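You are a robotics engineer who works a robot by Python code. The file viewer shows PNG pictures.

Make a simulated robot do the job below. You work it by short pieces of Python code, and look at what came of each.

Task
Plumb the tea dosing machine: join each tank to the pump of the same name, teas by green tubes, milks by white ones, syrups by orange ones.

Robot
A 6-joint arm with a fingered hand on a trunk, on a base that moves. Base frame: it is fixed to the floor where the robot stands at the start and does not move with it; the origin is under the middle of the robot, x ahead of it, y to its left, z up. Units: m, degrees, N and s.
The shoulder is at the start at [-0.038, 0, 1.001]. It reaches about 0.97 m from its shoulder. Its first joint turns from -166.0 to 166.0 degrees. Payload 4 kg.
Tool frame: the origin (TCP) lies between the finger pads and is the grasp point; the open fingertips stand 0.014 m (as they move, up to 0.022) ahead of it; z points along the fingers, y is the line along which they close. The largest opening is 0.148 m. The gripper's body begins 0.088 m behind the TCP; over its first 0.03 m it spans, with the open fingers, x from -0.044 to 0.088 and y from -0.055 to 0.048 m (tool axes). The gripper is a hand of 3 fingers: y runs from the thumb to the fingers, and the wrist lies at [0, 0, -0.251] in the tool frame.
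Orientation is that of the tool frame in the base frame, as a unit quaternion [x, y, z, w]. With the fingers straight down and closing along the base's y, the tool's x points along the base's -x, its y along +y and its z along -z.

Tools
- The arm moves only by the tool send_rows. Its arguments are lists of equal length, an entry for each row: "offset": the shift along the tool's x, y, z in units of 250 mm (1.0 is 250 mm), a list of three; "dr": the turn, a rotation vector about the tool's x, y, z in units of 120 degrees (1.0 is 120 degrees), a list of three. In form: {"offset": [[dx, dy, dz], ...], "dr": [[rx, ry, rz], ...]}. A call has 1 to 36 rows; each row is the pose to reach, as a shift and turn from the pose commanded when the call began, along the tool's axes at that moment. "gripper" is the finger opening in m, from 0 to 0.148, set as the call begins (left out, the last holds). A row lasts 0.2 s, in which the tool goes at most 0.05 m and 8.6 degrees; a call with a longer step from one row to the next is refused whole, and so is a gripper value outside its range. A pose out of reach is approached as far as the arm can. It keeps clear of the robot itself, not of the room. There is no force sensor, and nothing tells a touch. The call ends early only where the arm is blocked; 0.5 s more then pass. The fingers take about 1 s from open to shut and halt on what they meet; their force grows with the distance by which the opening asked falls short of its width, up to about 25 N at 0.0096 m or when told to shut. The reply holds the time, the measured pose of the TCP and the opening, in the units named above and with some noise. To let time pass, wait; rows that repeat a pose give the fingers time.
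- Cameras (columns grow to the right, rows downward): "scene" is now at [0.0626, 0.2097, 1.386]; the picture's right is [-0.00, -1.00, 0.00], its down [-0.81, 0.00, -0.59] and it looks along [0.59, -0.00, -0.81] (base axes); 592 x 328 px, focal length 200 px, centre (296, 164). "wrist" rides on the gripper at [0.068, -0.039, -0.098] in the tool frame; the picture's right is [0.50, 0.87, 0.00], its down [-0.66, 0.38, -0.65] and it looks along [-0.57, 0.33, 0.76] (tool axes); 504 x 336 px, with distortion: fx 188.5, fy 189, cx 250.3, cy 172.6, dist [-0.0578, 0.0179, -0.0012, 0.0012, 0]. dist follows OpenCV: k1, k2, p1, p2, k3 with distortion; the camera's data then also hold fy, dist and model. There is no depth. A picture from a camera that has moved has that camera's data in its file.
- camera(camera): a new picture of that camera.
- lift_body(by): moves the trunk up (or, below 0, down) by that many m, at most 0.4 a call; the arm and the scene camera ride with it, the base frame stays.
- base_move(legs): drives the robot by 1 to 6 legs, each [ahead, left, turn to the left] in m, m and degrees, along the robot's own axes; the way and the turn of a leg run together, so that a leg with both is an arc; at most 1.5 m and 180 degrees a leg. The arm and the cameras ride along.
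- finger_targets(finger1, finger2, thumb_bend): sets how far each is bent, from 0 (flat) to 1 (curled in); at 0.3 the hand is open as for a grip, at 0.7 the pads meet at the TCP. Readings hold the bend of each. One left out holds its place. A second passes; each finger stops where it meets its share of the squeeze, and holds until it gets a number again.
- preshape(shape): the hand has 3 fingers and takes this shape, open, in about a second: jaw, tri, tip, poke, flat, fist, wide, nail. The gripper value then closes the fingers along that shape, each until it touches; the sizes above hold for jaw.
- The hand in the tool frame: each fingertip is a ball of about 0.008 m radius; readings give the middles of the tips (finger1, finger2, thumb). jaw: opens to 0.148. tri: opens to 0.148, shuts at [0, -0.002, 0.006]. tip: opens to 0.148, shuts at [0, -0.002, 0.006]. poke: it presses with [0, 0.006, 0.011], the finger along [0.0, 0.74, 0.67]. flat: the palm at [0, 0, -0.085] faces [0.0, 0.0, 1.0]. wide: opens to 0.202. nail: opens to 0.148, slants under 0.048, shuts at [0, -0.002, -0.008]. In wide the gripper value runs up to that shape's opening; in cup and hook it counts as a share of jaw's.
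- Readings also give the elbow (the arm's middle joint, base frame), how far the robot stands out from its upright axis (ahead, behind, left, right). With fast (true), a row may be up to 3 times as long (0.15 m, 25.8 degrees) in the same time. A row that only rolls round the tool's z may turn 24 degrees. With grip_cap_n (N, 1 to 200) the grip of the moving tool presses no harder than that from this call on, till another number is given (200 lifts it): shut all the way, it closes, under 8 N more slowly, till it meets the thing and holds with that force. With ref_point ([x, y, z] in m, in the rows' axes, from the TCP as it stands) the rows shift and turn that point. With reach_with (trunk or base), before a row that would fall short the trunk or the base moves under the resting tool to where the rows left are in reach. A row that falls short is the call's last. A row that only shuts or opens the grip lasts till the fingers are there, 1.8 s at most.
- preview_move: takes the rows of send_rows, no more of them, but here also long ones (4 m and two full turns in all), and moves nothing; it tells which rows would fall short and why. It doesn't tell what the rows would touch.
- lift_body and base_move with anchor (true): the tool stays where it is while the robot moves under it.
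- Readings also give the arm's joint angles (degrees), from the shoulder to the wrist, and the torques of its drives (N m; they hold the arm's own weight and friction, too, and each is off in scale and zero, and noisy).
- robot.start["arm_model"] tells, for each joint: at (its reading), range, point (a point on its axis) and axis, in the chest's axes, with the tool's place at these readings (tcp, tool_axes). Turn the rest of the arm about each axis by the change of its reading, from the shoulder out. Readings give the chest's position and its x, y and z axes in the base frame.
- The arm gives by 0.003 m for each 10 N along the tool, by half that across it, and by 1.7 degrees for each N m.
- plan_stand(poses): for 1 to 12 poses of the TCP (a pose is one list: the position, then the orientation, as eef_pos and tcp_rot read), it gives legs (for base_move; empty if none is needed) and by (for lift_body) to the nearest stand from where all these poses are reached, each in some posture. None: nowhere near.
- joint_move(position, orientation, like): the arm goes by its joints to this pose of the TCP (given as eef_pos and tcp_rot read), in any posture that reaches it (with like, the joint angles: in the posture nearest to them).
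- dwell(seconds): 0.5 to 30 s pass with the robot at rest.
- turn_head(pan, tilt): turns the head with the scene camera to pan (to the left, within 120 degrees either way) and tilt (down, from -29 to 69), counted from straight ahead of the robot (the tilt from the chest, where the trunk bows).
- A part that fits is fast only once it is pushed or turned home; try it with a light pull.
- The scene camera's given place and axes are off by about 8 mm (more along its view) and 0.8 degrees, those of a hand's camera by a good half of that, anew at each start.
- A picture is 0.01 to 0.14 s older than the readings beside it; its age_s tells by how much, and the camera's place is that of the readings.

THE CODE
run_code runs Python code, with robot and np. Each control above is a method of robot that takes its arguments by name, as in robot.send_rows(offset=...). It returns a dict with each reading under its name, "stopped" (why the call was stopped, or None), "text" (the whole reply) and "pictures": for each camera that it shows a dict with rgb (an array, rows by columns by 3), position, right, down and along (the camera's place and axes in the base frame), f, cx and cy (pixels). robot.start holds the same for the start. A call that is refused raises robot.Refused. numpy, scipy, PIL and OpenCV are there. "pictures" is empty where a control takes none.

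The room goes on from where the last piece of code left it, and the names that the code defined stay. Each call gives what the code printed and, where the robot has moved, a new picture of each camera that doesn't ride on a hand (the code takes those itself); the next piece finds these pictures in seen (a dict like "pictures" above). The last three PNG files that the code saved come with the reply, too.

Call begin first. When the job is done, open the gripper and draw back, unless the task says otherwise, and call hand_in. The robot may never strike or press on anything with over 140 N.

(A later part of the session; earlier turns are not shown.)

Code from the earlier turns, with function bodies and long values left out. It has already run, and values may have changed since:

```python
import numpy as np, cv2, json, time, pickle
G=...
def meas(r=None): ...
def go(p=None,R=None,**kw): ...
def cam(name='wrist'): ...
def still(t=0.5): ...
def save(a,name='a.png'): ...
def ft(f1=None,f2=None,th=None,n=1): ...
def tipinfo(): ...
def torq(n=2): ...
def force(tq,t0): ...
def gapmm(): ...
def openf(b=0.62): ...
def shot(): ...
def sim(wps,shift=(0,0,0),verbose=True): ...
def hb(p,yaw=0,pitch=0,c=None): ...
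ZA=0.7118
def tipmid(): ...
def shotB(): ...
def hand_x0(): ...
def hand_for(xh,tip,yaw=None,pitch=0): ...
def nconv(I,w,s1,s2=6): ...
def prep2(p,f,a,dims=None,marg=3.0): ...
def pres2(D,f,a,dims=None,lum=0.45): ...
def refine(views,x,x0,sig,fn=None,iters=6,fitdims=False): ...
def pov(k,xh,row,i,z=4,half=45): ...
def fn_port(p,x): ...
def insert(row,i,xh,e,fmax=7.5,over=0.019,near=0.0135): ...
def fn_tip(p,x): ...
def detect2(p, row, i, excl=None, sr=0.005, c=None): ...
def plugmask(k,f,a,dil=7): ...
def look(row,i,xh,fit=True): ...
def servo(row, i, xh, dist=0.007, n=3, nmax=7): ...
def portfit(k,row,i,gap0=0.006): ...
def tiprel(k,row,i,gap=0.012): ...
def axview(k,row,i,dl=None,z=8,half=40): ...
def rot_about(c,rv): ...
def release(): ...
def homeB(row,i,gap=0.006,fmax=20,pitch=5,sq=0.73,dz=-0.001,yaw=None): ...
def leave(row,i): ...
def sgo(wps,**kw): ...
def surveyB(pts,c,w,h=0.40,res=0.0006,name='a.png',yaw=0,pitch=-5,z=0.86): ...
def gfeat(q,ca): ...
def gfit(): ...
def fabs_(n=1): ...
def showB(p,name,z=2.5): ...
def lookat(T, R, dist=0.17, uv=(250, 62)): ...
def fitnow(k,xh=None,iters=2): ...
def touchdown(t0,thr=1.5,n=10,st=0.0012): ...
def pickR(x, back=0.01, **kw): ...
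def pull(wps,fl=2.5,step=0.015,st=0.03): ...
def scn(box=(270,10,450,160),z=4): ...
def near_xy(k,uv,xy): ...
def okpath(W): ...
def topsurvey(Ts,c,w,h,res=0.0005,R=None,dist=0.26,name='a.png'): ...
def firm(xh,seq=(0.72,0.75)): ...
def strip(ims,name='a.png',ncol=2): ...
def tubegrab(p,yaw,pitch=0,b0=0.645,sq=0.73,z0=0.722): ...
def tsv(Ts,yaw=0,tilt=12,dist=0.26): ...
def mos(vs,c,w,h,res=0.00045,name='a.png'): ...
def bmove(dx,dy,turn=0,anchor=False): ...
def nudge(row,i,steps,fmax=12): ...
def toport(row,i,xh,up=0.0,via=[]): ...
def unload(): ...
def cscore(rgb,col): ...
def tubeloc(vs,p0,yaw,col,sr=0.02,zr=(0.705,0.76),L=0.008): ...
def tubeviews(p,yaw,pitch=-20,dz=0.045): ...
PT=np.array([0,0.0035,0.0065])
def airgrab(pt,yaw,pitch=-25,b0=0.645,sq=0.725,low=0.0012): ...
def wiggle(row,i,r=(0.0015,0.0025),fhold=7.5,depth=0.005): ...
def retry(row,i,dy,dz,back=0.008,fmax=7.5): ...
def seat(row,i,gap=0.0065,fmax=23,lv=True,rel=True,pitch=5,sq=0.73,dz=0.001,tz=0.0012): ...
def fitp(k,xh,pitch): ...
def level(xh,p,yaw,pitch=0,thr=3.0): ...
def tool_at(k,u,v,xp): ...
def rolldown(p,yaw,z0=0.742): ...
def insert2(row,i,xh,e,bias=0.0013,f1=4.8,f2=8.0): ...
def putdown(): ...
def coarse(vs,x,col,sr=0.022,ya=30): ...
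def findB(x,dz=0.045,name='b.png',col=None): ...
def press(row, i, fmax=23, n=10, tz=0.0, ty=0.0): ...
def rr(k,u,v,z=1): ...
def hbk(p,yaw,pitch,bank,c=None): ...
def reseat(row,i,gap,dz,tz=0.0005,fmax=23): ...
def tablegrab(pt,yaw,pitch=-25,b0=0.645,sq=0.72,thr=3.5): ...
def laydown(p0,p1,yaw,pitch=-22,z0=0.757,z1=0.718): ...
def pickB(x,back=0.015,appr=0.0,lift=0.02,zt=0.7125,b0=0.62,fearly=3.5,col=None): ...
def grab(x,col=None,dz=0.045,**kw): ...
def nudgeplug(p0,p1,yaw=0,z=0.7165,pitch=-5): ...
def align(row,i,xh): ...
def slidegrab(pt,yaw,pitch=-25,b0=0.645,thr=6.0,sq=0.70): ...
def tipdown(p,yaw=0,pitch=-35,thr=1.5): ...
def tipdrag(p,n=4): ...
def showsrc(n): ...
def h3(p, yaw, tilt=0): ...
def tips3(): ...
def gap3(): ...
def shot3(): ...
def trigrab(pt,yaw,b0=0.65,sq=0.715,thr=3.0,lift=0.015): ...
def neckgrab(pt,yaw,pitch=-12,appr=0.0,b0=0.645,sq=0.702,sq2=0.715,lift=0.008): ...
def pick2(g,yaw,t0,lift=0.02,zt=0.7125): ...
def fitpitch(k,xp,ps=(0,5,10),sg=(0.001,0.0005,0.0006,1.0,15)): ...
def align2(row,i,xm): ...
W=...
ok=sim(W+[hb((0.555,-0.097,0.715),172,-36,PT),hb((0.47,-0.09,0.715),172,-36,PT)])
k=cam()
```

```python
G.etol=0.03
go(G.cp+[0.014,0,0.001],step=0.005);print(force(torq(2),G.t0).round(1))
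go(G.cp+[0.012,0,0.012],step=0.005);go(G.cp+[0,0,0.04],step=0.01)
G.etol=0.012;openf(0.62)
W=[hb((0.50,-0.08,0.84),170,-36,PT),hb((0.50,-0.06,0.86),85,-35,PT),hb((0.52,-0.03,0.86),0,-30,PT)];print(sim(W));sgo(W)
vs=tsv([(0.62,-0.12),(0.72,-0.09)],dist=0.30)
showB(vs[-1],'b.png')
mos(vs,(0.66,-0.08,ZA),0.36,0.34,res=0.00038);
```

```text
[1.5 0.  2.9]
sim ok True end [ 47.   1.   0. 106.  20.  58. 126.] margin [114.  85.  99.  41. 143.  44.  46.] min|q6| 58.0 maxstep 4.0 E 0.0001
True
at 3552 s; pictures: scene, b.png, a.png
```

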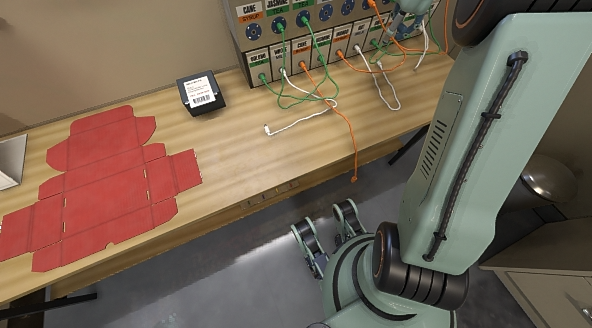

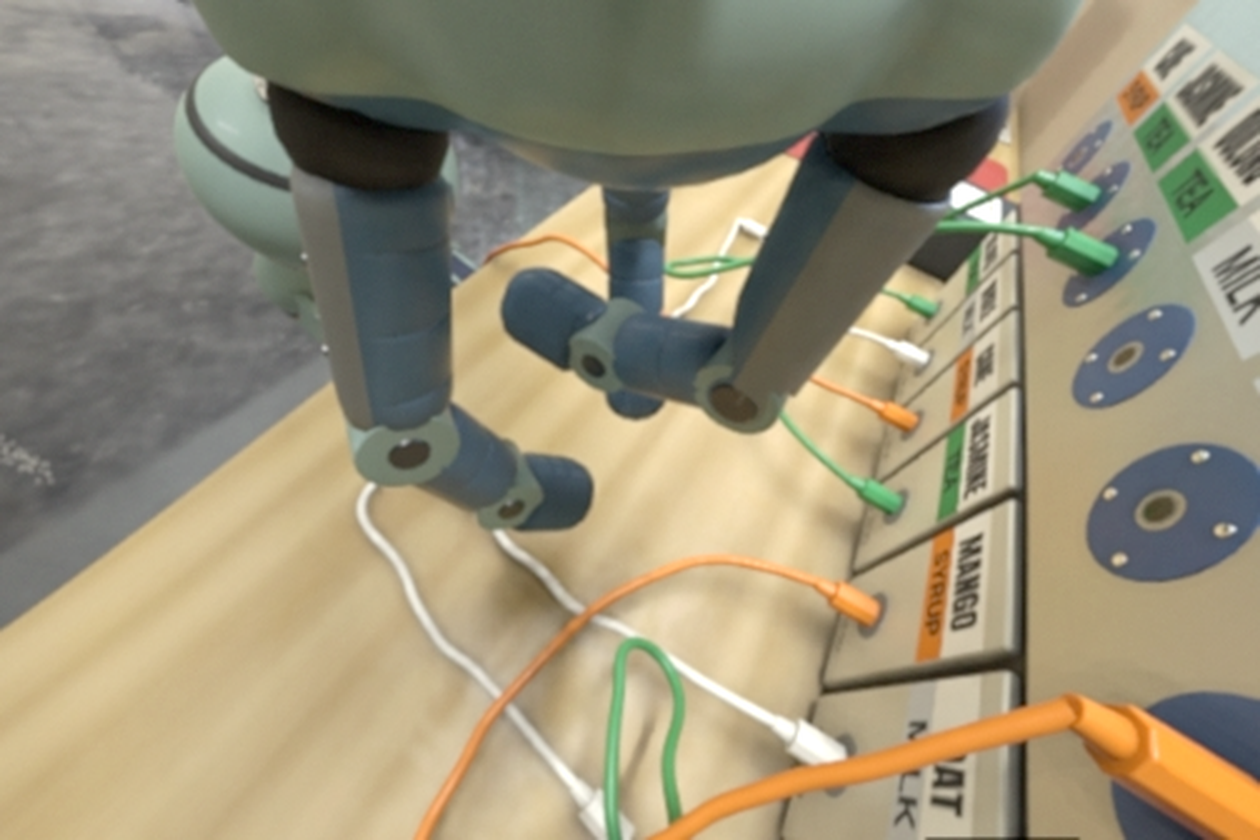

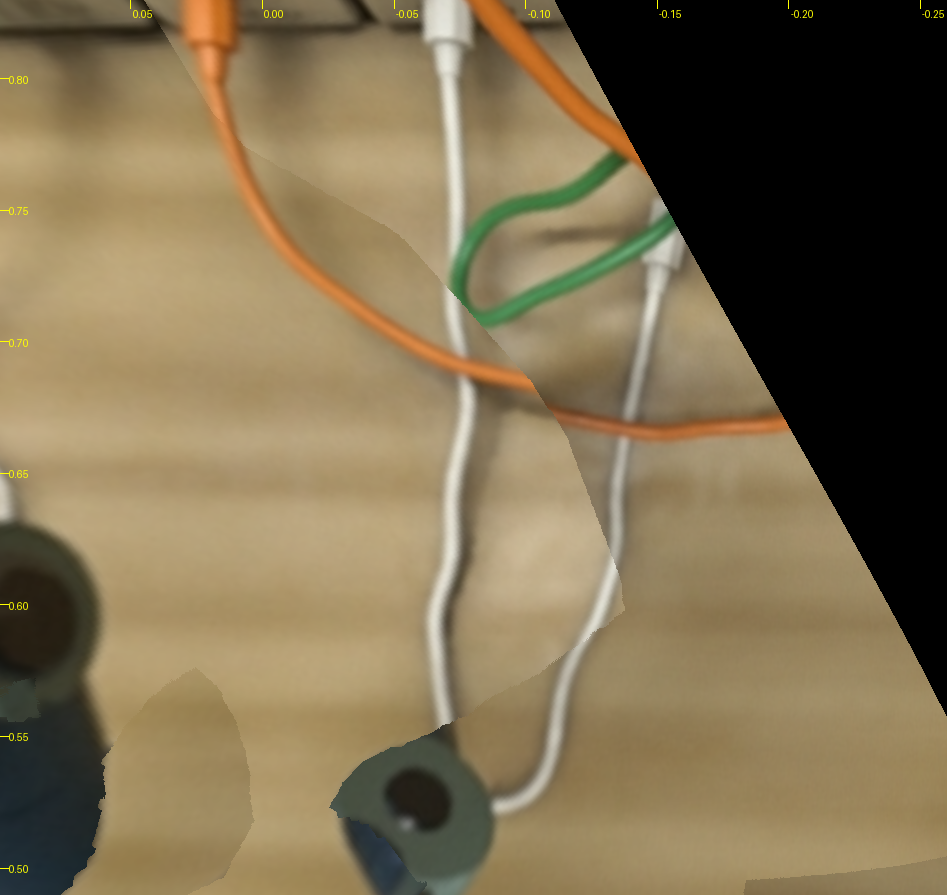

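```python
W=[hb((0.58,-0.12,0.84),0,-20)];print(sim(W),okpath(W));sgo(W)
vs=tubeviews((0.615,-0.132,0.708),-6,-10,dz=0.04)
for p0 in ((0.56,-0.112),(0.59,-0.123),(0.65,-0.137),(0.62,-0.134)):
    pt,yw=tubeloc(vs,p0,-8,'w',0.012,(0.700,0.722),L=0.005)
showB(vs[1],'b.png')
```

```text
sim ok True end [ 52.  14.   0.  93.  32.  55. 114.] margin [112.  98.  99.  54. 132.  46.  34.] min|q6| 55.0 maxstep 5.0 E 0.0
True True
tube 0.0 [ 0.5583 -0.1239  0.7   ] (-28, -20)
tube 0.07 [ 0.5888 -0.1314  0.7217] (-8, 0)
tube 0.63 [ 0.6501 -0.1365  0.7105] (-8, 0)
tube 0.69 [ 0.62   -0.134   0.7091] (2, -20)
at 3556 s; pictures: scene, a.png, b.png
```

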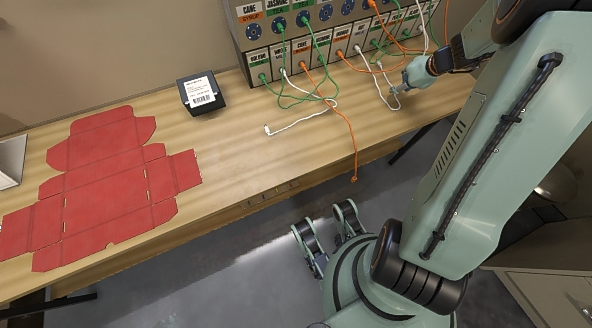

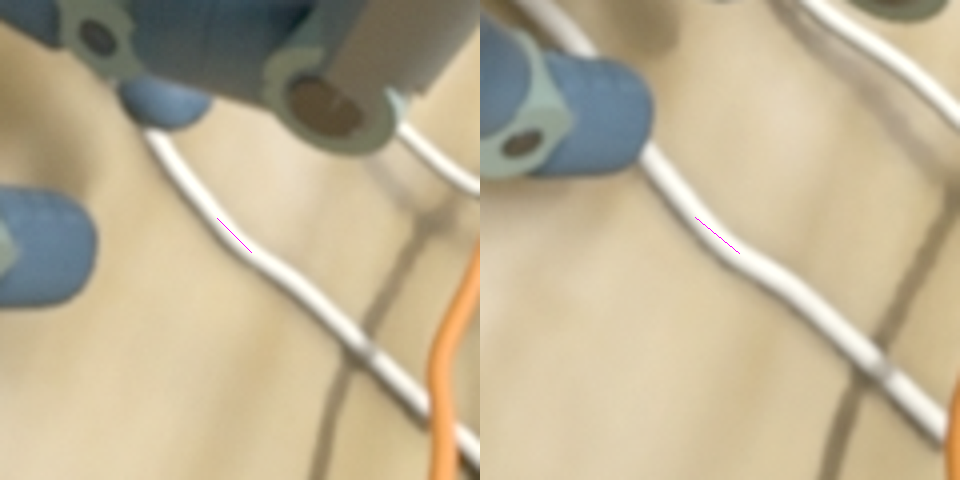

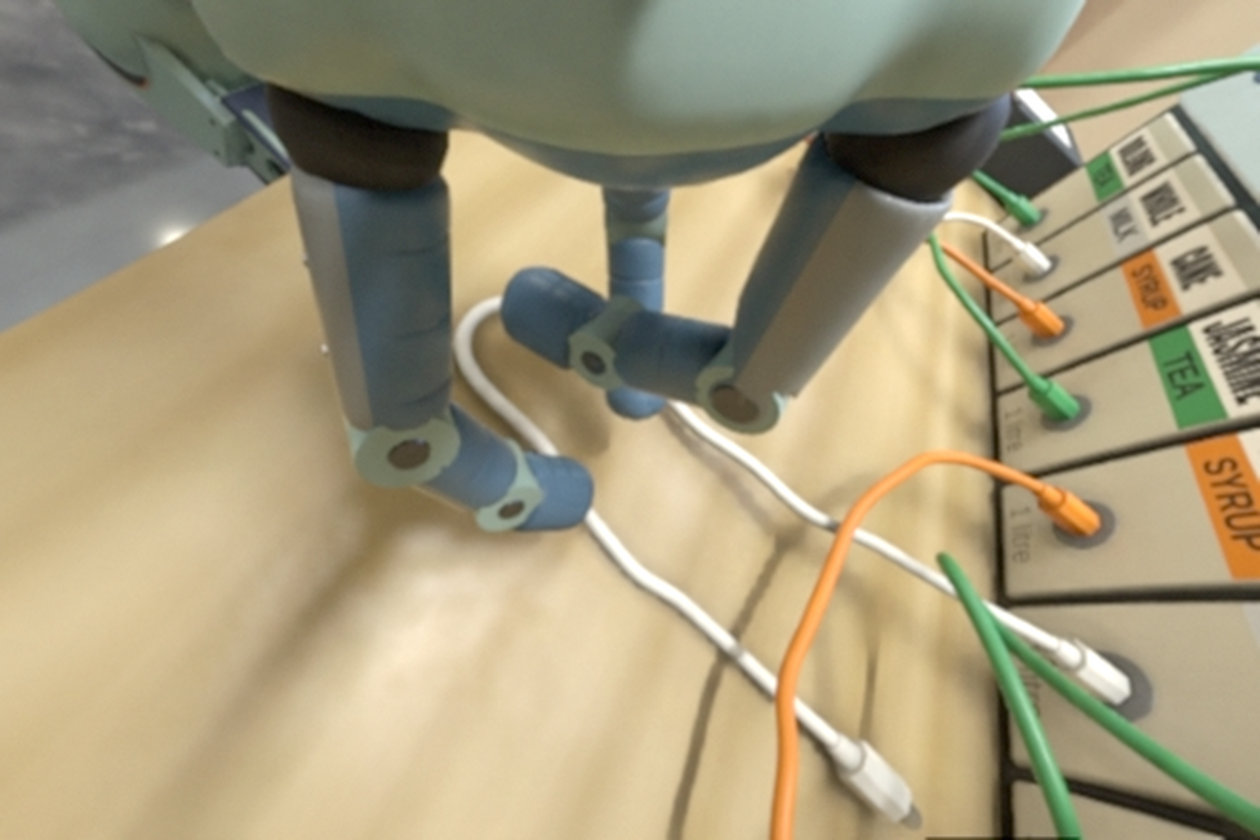

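```python
neckgrab((0.638,-0.1352),-6,pitch=-5,sq=0.697,sq2=0.712)
```

```text
down [ 0.638  -0.1352  0.7163] [ 0.6315 -0.1353  0.7134] [ 2.2 -1.4  1.6]
0.672 0.7153 [ 1.4 -1.1 -1.4] [ 0.6347 -0.134   0.7149] 7.0
0.688 0.7143 [ 1.9 -1.  -0.7] [ 0.6348 -0.1353  0.7145] 3.6
0.697 0.7133 [ 0.7 -0.8  1.3] [ 0.6351 -0.1356  0.7156] -0.3
lifted gap 2.8
firm r [ 7.9  7.  28.2] z [  5.5   5.6 -40. ] gap -2.6 mid [0.1 3.3 5.5] bend [0.7, 0.7, 1.0]
at 3573 s; pictures: scene, b.png
```

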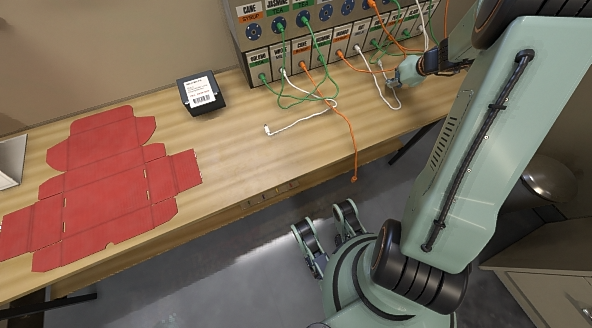

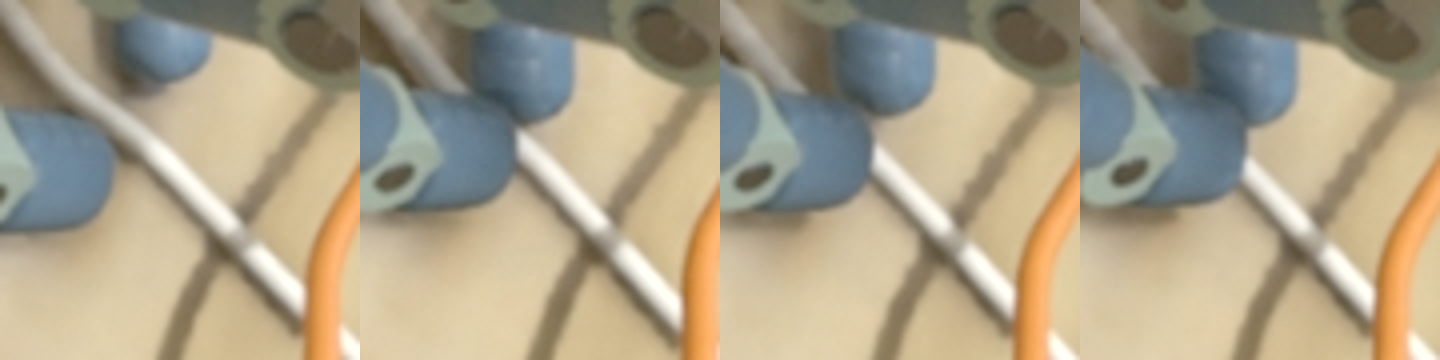

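```python
def flatgrab(pt,yaw,pitch=-5,b0=0.65,sq=0.697,sq2=0.708,lift=0.008,fz=3.5):
    G.ims=[];ft(0.66,0.66);ft(b0,b0);g=np.array([pt[0],pt[1],0.722])
    sgo([hb(g+[0,0,0.008],yaw,pitch,PT)],step=0.01);still()
    g[2]=0.7185;go(*hb(g,yaw,pitch,PT),step=0.005);t0=torq(3);G.t0=t0
    for i in range(9):
        g[2]-=0.0012;go(*hb(g,yaw,pitch,PT));F=force(torq(2),t0)
        if F[2]>fz-1: break
    print('down',g.round(4),tipmid().round(4),F.round(1));shotB()
    for b in (0.672,0.686,sq):
        ft(b,b)
        for j in range(3):
            F=force(torq(2),t0)
            if F[2]>fz: break
            g[2]-=0.0008;go(*hb(g,yaw,pitch,PT))
        print(b,round(g[2],4),F.round(1),tipmid().round(4),round(gapmm(),1))
    shotB();go(G.cp+[0,0,lift],step=0.004);still();print('lifted gap',round(gapmm(),1));shotB()
    if gapmm()>-1 and sq2: ft(sq2,sq2);print('firm',tipinfo());shotB()
    save(np.hstack(G.ims),'b.png')
flatgrab((0.640,-0.1355),-6,pitch=-5,lift=0.012)
```

```text
down [ 0.64   -0.1355  0.7161] [ 0.6343 -0.135   0.7131] [ 0.2 -0.   3.1]
0.672 0.7145 [ 1.6 -0.3  4.7] [ 0.636  -0.1347  0.7145] 8.0
0.686 0.7137 [-0.7 -0.6  4.2] [ 0.6366 -0.1353  0.715 ] 2.3
0.697 0.7129 [ 0.5 -0.1  3.7] [ 0.6378 -0.1347  0.7144] 0.2
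lifted gap -0.2
firm r [ 9.1  9.1 28.5] z [  5.7   5.8 -39.1] gap 0.2 mid [0.  4.2 5.8] bend [0.69, 0.69, 1.0]
at 3593 s; pictures: scene, b.png
```

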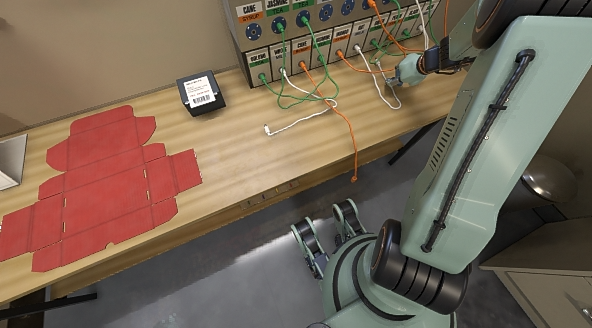

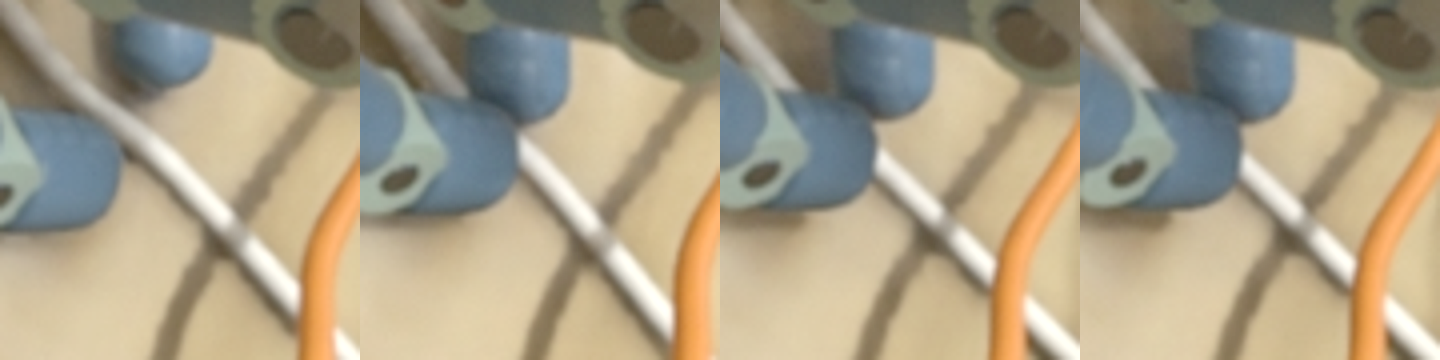

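```python
ft(0.66,0.66)
W=[hb((0.58,-0.125,0.75),-6,-10,PT),hb((0.53,-0.10,0.78),20,-30,PT),hb((0.545,-0.09,0.76),85,-35,PT)];print(sim(W),okpath(W));sgo(W);still()
ft(0.692,0.692)
k=cam();mos([k],(0.58,-0.09,ZA),0.26,0.26,res=0.00038,name='b.png')
```

```text
sim ok True end [46. 21.  0. 92. 16. 61. 42.] margin [111.  93.  99.  39.  94.  54.  75.] min|q6| 34.0 maxstep 5.0 E 0.0001
True True
at 3599 s; pictures: scene, b.png
```

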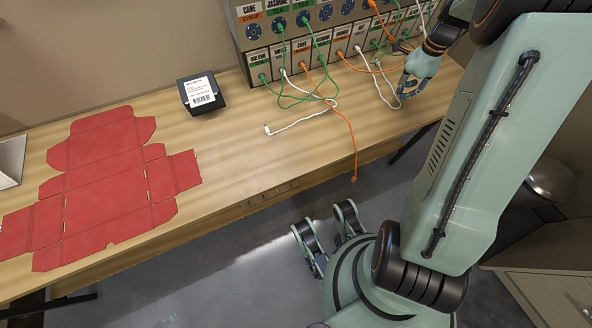

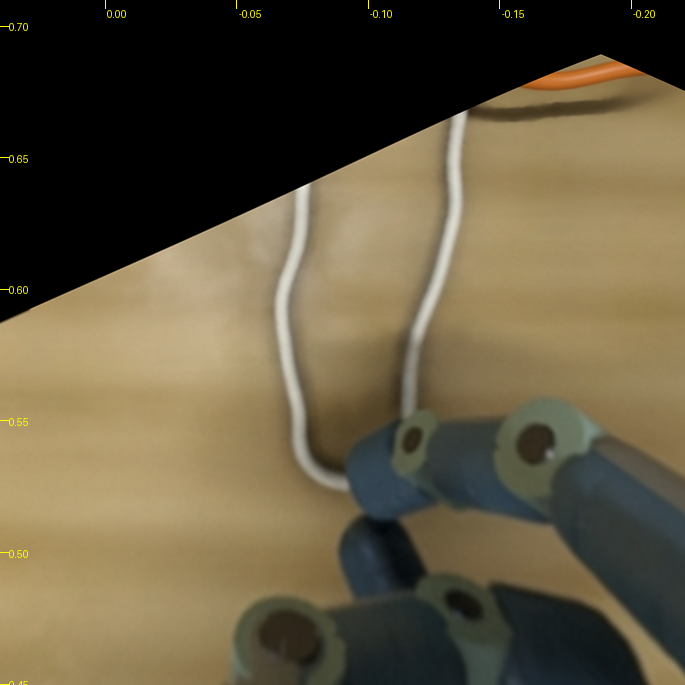

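```python
g=tipdown((0.572,-0.089),yaw=85,thr=1.5)
go(G.cp+[0,0,0.0008])
tipdrag((0.578,-0.04),3);tipdrag((0.597,0.012),3)
k=cam();showB(k,'a.png',2);save(scn((300,30,440,140),6),'b.png')
```

```text
down [ 0.572  -0.089   0.7135] [ 0.5703 -0.0895  0.714 ] [-0.5 -0.4  1.9] 1.0
[ 0.2 -0.2  1.3] [ 0.5748 -0.0736  0.7136]
[-0.8 -0.4  3.4] [ 0.5763 -0.0587  0.7154]
[ 0.6 -1.   2.8] [ 0.5765 -0.0423  0.7146]
[-0.1 -0.3  1.7] [ 0.5839 -0.0234  0.7152]
[-0.1 -0.8  2.2] [ 0.5921 -0.0062  0.7164]
[-0.1 -1.   2.8] [0.5977 0.0113 0.7147]
at 3623 s; pictures: scene, a.png, b.png
```

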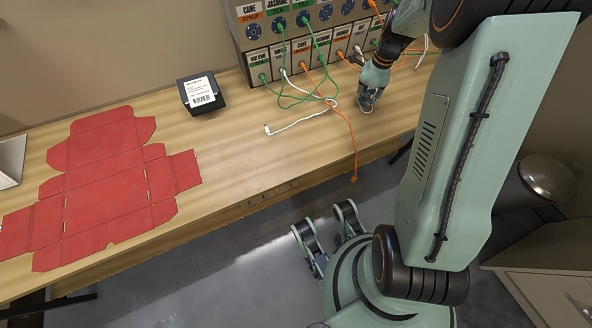

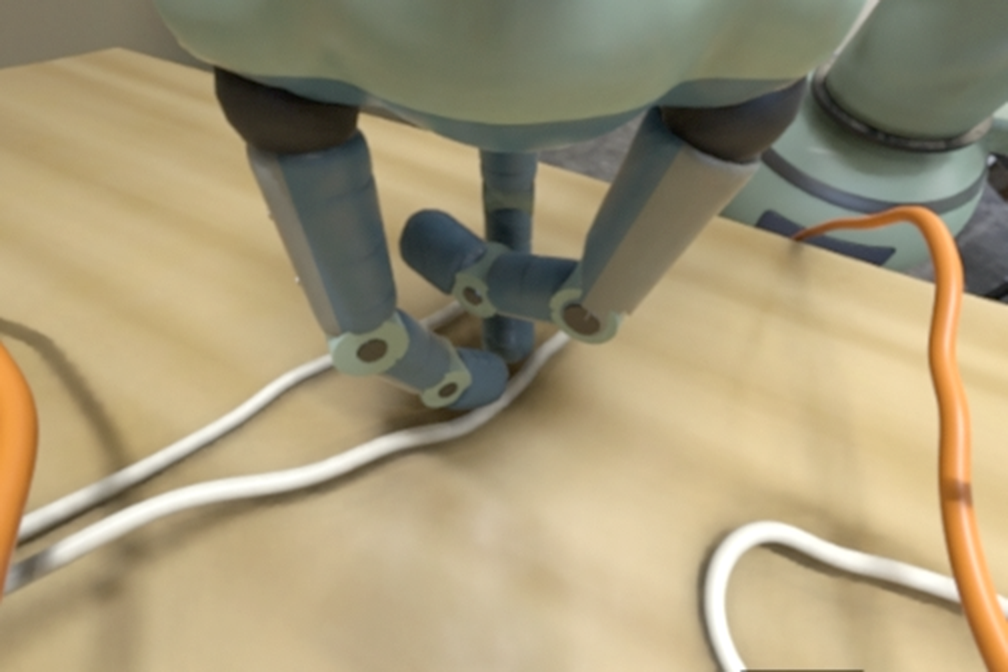

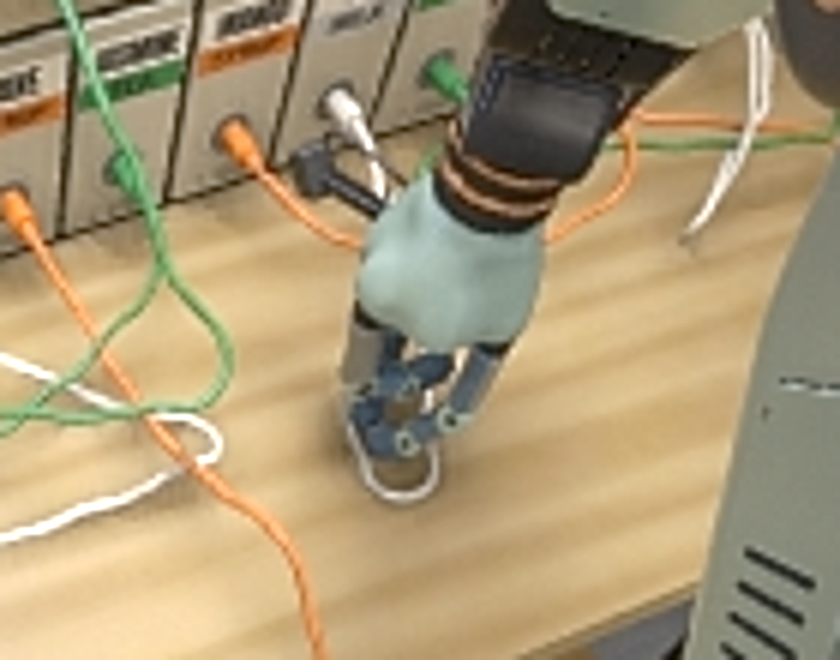

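```python
go(G.cp+[-0.002,-0.005,0.003],step=0.004);go(G.cp+[0,-0.004,0.04],step=0.01)
W=[hb((0.55,-0.02,0.79),60,-35,PT),hb((0.55,-0.04,0.82),10,-30,PT)];print(sim(W),okpath(W));sgo(W);openf(0.62)
vs=tsv([(0.60,-0.03),(0.68,-0.10)],dist=0.28)
mos(vs,(0.66,-0.06,ZA),0.36,0.34,res=0.00038);
```

```text
sim ok True end [ 44.   8.   0. 103.  22.  55. 116.] margin [120.  92.  99.  44. 142.  57.  56.] min|q6| 55.0 maxstep 4.0 E 0.0001
True True
at 3632 s; pictures: scene, a.png
```

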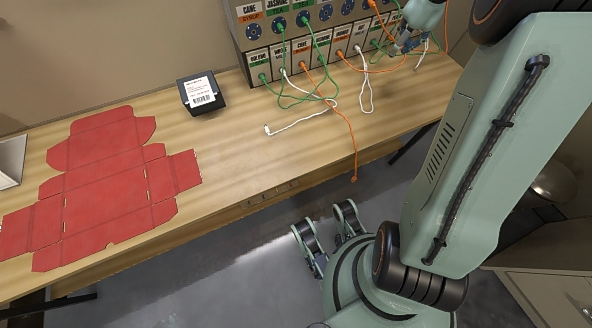

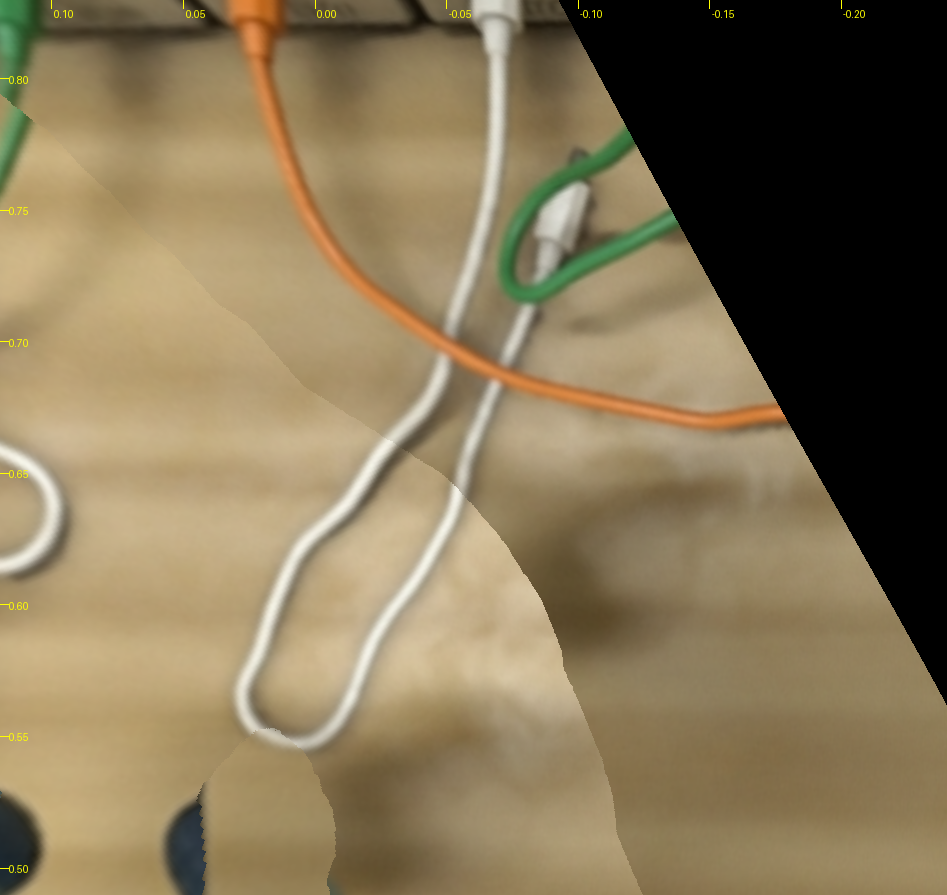

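```python
W=[hb((0.53,-0.04,0.87),10,-30,PT),hb((0.52,-0.04,0.85),85,-38,PT),hb((0.55,-0.02,0.80),152,-40,PT),hb((0.59,-0.004,0.76),152,-40,PT)]
ok=sim(W+[hb((0.59,-0.004,0.715),152,-40,PT),hb((0.57,-0.03,0.715),125,-40,PT)]);print(ok)
assert ok
sgo(W[:2]);sgo(W[2:]);still();ft(0.66,0.66);ft(0.695,0.695)
g=tipdown((0.590,-0.004),yaw=152,pitch=-40,thr=1.5)
go(G.cp+[0,0,0.001])
k=cam();showB(k,'a.png',2)
def tipsw():
    T=np.array(G.last['fingertips']);p_,R_=meas();return (p_+T@R_.T).round(4)
print(tipsw())
```

```text
sim ok True end [ 36.  19.   0. 101.  11.  48.  14.] margin [116.  87.  99.  46. 143.  48.  39.] min|q6| 48.0 maxstep 4.0 E 0.0001
True
down [ 0.59   -0.004   0.7135] [ 0.5913 -0.0045  0.7148] [ 0.4 -0.5  2.5] 2.2
[[ 0.5957  0.0036  0.7151]
 [ 0.5869 -0.0124  0.7148]
 [ 0.6111 -0.0152  0.7613]]
at 3650 s; pictures: scene, a.png
```

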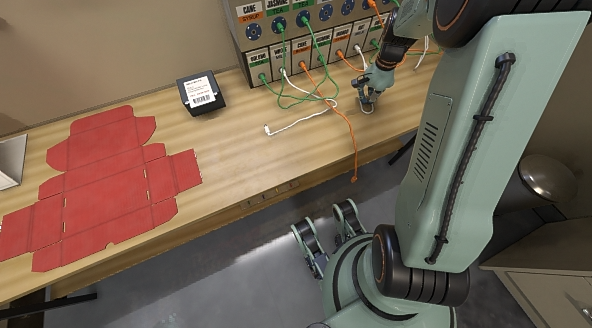

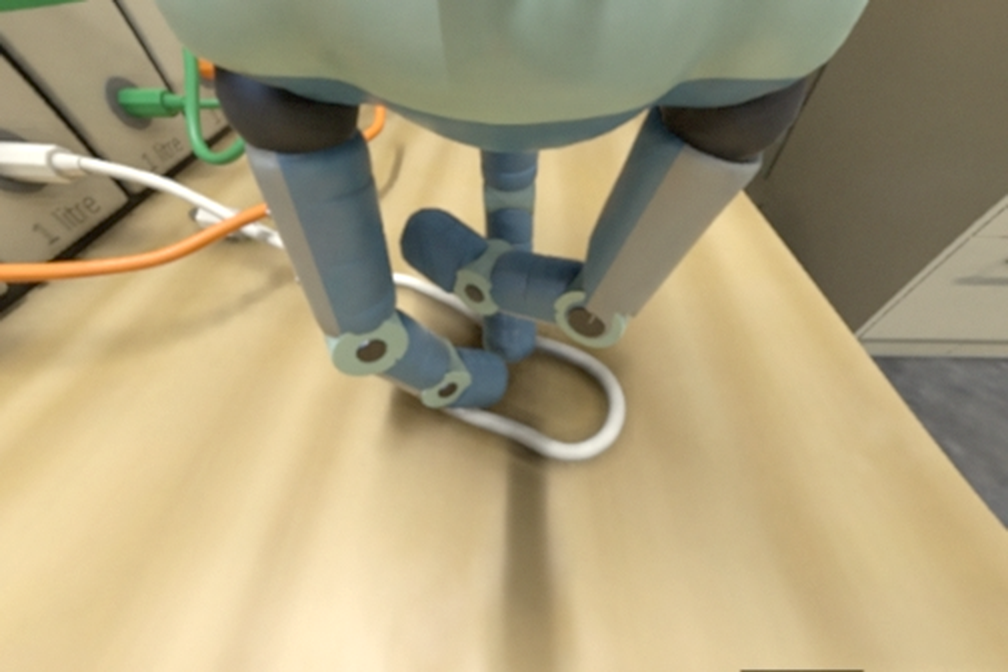

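```python
ims=[];G.etol=0.03
for b in (0.65,0.60,0.55):
    ft(b,b);F=force(torq(2),G.t0);print(b,F.round(1),tipsw()[:2].tolist())
    if F[2]>4: go(G.cp+[0,0,0.001])
    ims.append(scn((320,30,440,130),4))
    if np.hypot(F[0],F[1])>5: break
G.etol=0.012
save(np.hstack(ims),'b.png');k=cam();showB(k,'a.png',2)
```

```text
0.65 [-0.3  0.  -0.1] [[0.6014, 0.0067, 0.7141], [0.5873, -0.0178, 0.7144]]
0.6 [-0.4  0.1 -0. ] [[0.6091, 0.0109, 0.7147], [0.5875, -0.0278, 0.7148]]
0.55 [-0.3  0.1  0.1] [[0.6152, 0.0152, 0.7161], [0.5889, -0.0366, 0.7148]]
at 3655 s; pictures: scene, b.png, a.png
```

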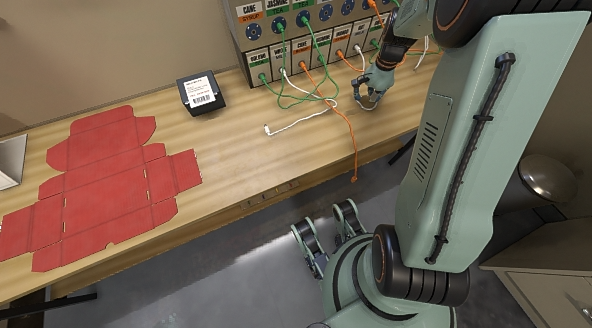

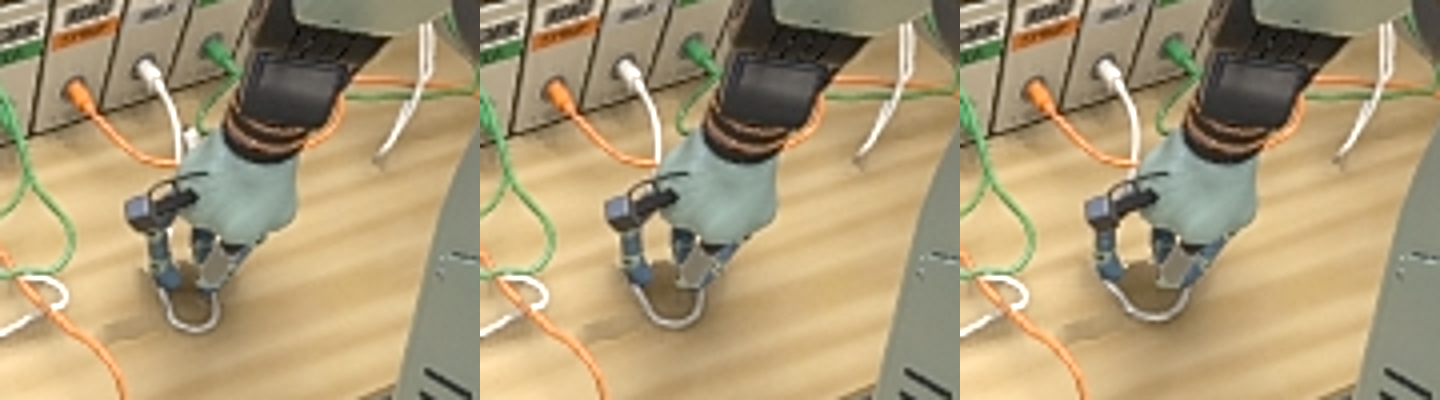

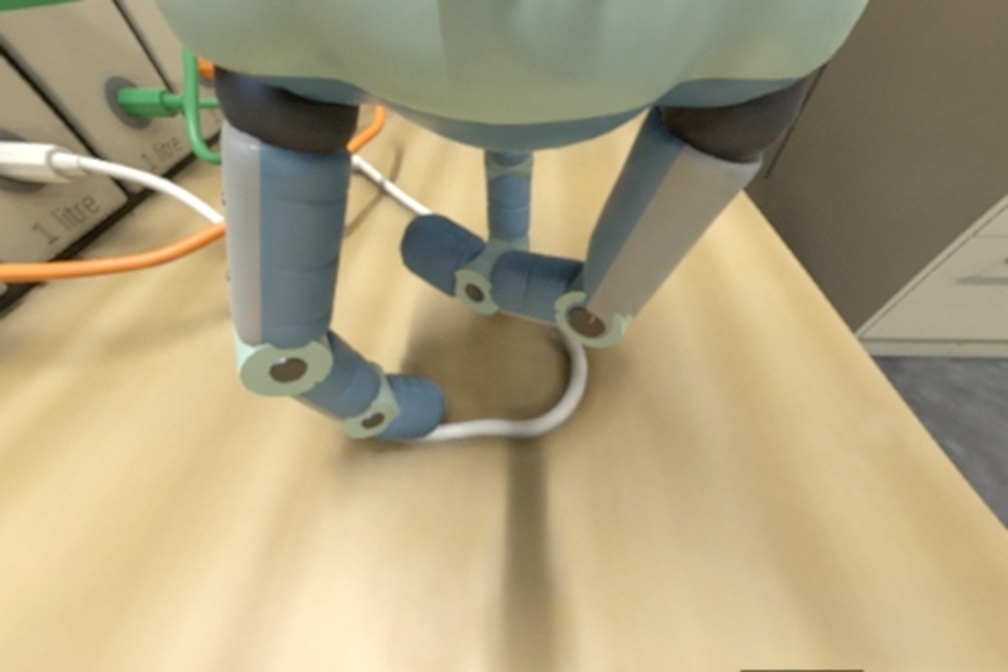

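```python
ims=[];G.etol=0.03
for b,dy in ((0.50,-8),(0.45,-8),(0.40,-8)):
    ft(b,b);c=tipsw()[0];go(*rot_about(c,[0,0,dy]),step=0.006)
    F=force(torq(2),G.t0);print(b,F.round(1),tipsw()[:2].tolist())
    if F[2]>4: go(G.cp+[0,0,0.001])
    ims.append(scn((330,30,450,130),4))
    if np.hypot(F[0],F[1])>5: break
G.etol=0.012
save(np.hstack(ims),'b.png');k=cam();showB(k,'a.png',2)
```

```text
0.5 [-0.3  0.1  0.5] [[0.6236, 0.0212, 0.7153], [0.5788, -0.0405, 0.7145]]
0.45 [-0.1 -0.1  0.2] [[0.6298, 0.0247, 0.7162], [0.5681, -0.0396, 0.7155]]
0.4 [0.1 0.3 1.4] [[0.6389, 0.0272, 0.7148], [0.5559, -0.0385, 0.7142]]
at 3662 s; pictures: scene, b.png, a.png
```

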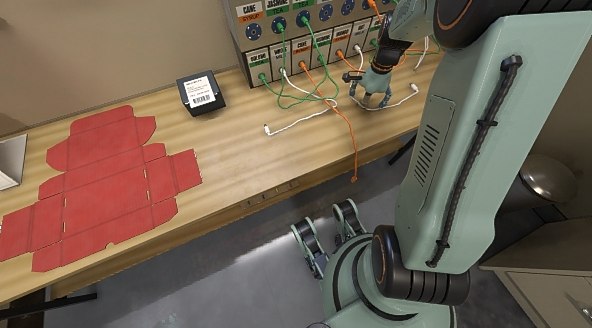

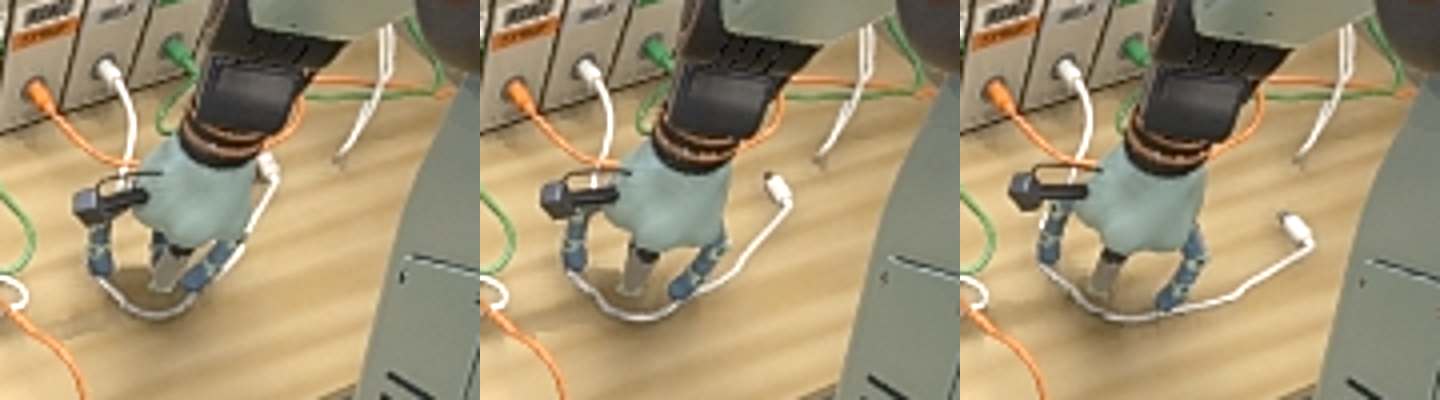

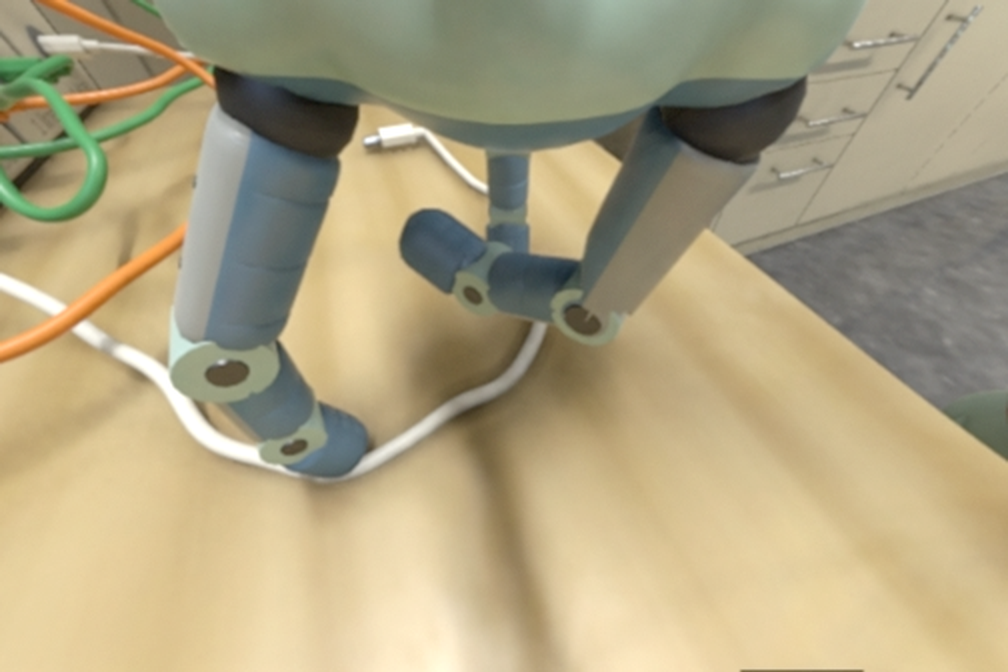

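```python
ims=[]
for b in (0.42,0.44,0.46,0.49,0.53,0.58):
    ft(b,b)
    if b in (0.44,0.49,0.58): ims.append(scn((330,30,450,130),4))
go(G.cp+[0,0,0.05],step=0.01);openf(0.62)
save(np.hstack(ims),'b.png')
W=[hb((0.53,-0.05,0.82),85,-35,PT),hb((0.53,-0.08,0.83),10,-30,PT)];print(sim(W),okpath(W));sgo(W)
vs=tsv([(0.62,-0.15)],dist=0.28)
mos(vs,(0.64,-0.10,ZA),0.36,0.34,res=0.00038);showB(vs[0],'c.png',2)
```

```text
sim ok True end [ 50.  10.   0.  99.  23.  58. 111.] margin [114.  94.  99.  45. 141.  49.  61.] min|q6| 54.0 maxstep 4.0 E 0.0001
True True
at 3676 s; pictures: scene, b.png, a.png, c.png
```

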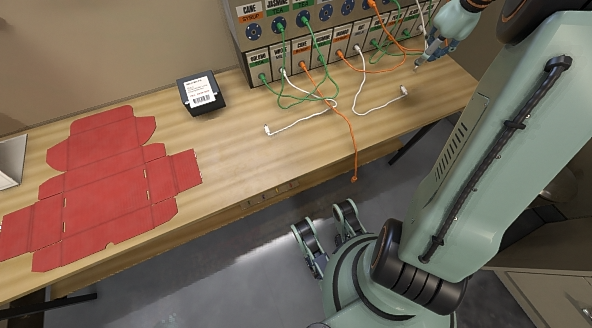

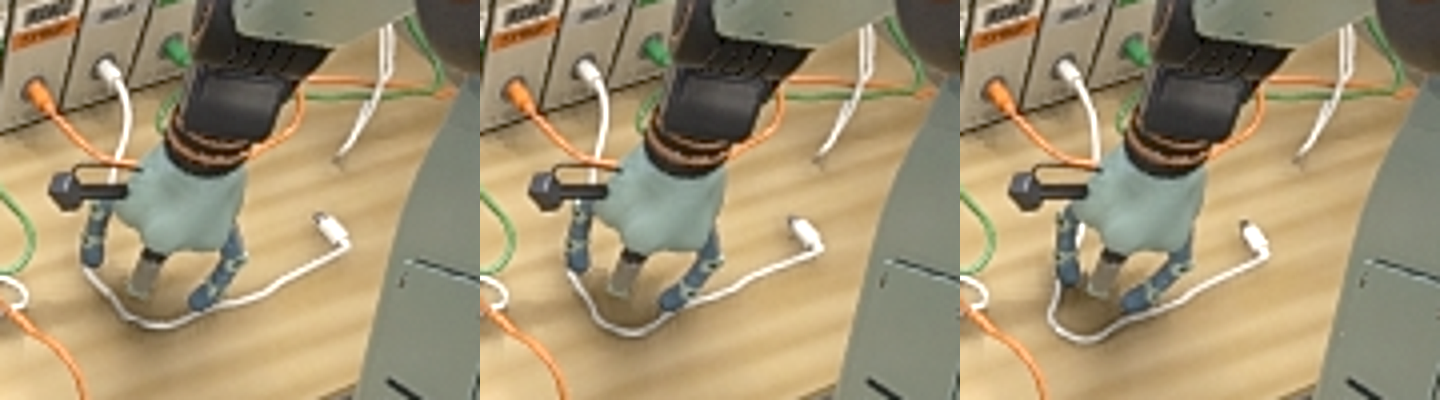

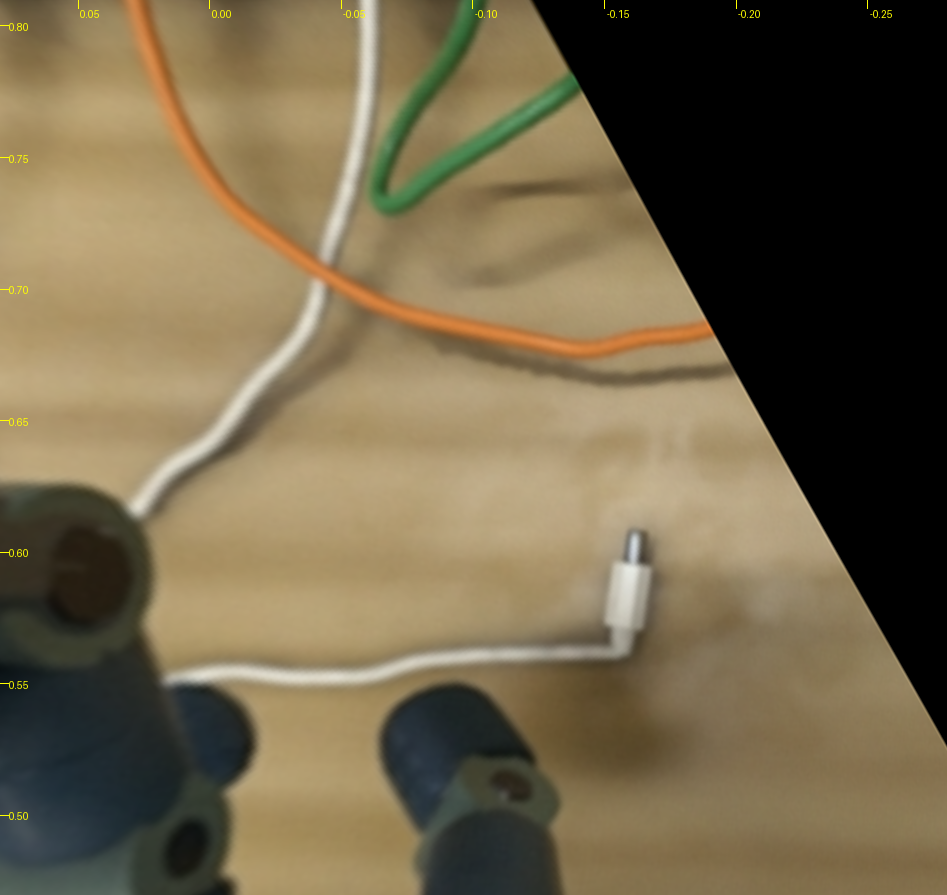

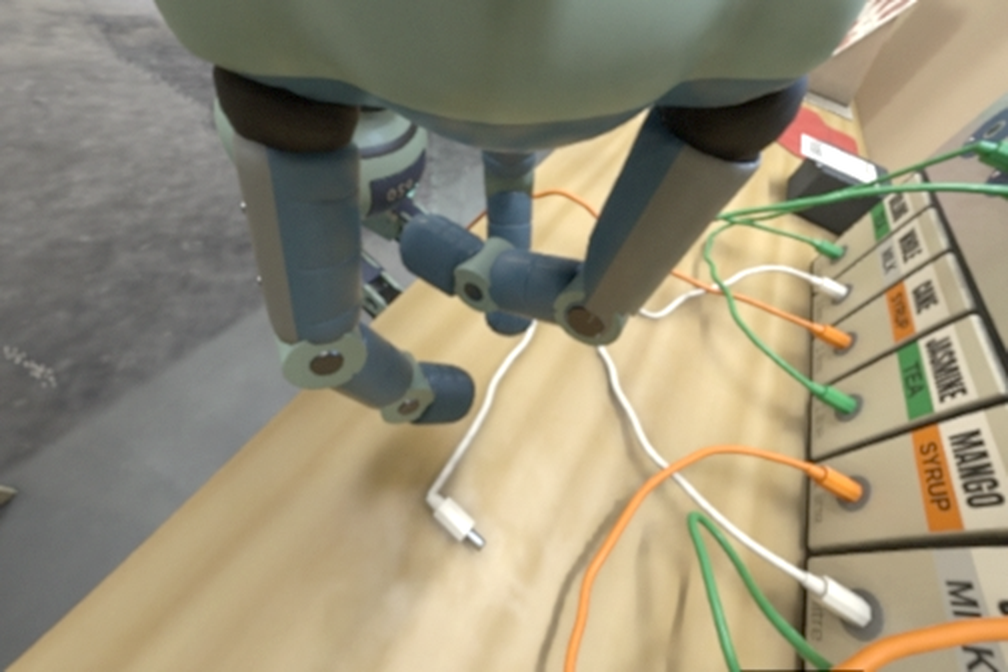

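```python
W=[hb((0.56,-0.16,0.81),-5,-10)];print(sim(W),okpath(W));sgo(W)
x=findB(np.array([0.596,-0.161,ZA,-6,0.]),0.05,col='w')
xh=pickB(x,back=0.0125,col='w');xh=firm(xh,(0.75,));xpick=xh.copy()
```

```text
sim ok True end [ 59.  16.   0. 100.  51.  47.  97.] margin [105.  99.  99.  47. 113.  51.  50.] min|q6| 47.0 maxstep 7.0 E 0.0
True True
coarse [ 8.092657e+02  5.988000e-01 -1.582000e-01 -6.000000e+00]
plug [ 0.5981 -0.1577  0.7098 -7.8445  0.0925] 1.18
coarse [ 5.548605e+02  6.030000e-01 -1.605000e-01 -1.784450e+01]
recheck 9.3 -1.4 -9.1
coarse [ 2.984635e+02  5.994000e-01 -1.751000e-01 -6.977700e+00]
recheck -6.6 -15.6 20.4
down 0.7136 [ 0.5818 -0.1747  0.7152] [ 1.1 -0.4  2. ]
shut 11.0 [ 0.5873 -0.1752  0.7138] [ 1.6 -0.8  2.6]
shut 8.6 [ 0.5887 -0.174   0.7134] [ 0.9 -0.3  0.2]
up plug [13.7 -0.3  0.6] [ 4.6 -8.6] tips [ 2.9 -0.6  3.7] rel z -3.0 gap 8.4 [ 0.2  0.3 -1.4] cost 0.95
sq 0.75 plug [10.1  0.3  4.3] [-5.2 -0.6] tips [ 2.8 -0.7  5.3] rel z -1.0 gap 8.6  cost 0.93
r [13.3 11.7 28.3] z [  7.4   6.  -39.7] gap 8.6 mid [0.7 2.4 6.7] bend [0.67, 0.68, 1.0]
at 3699 s; pictures: scene, b.png, a.png
```

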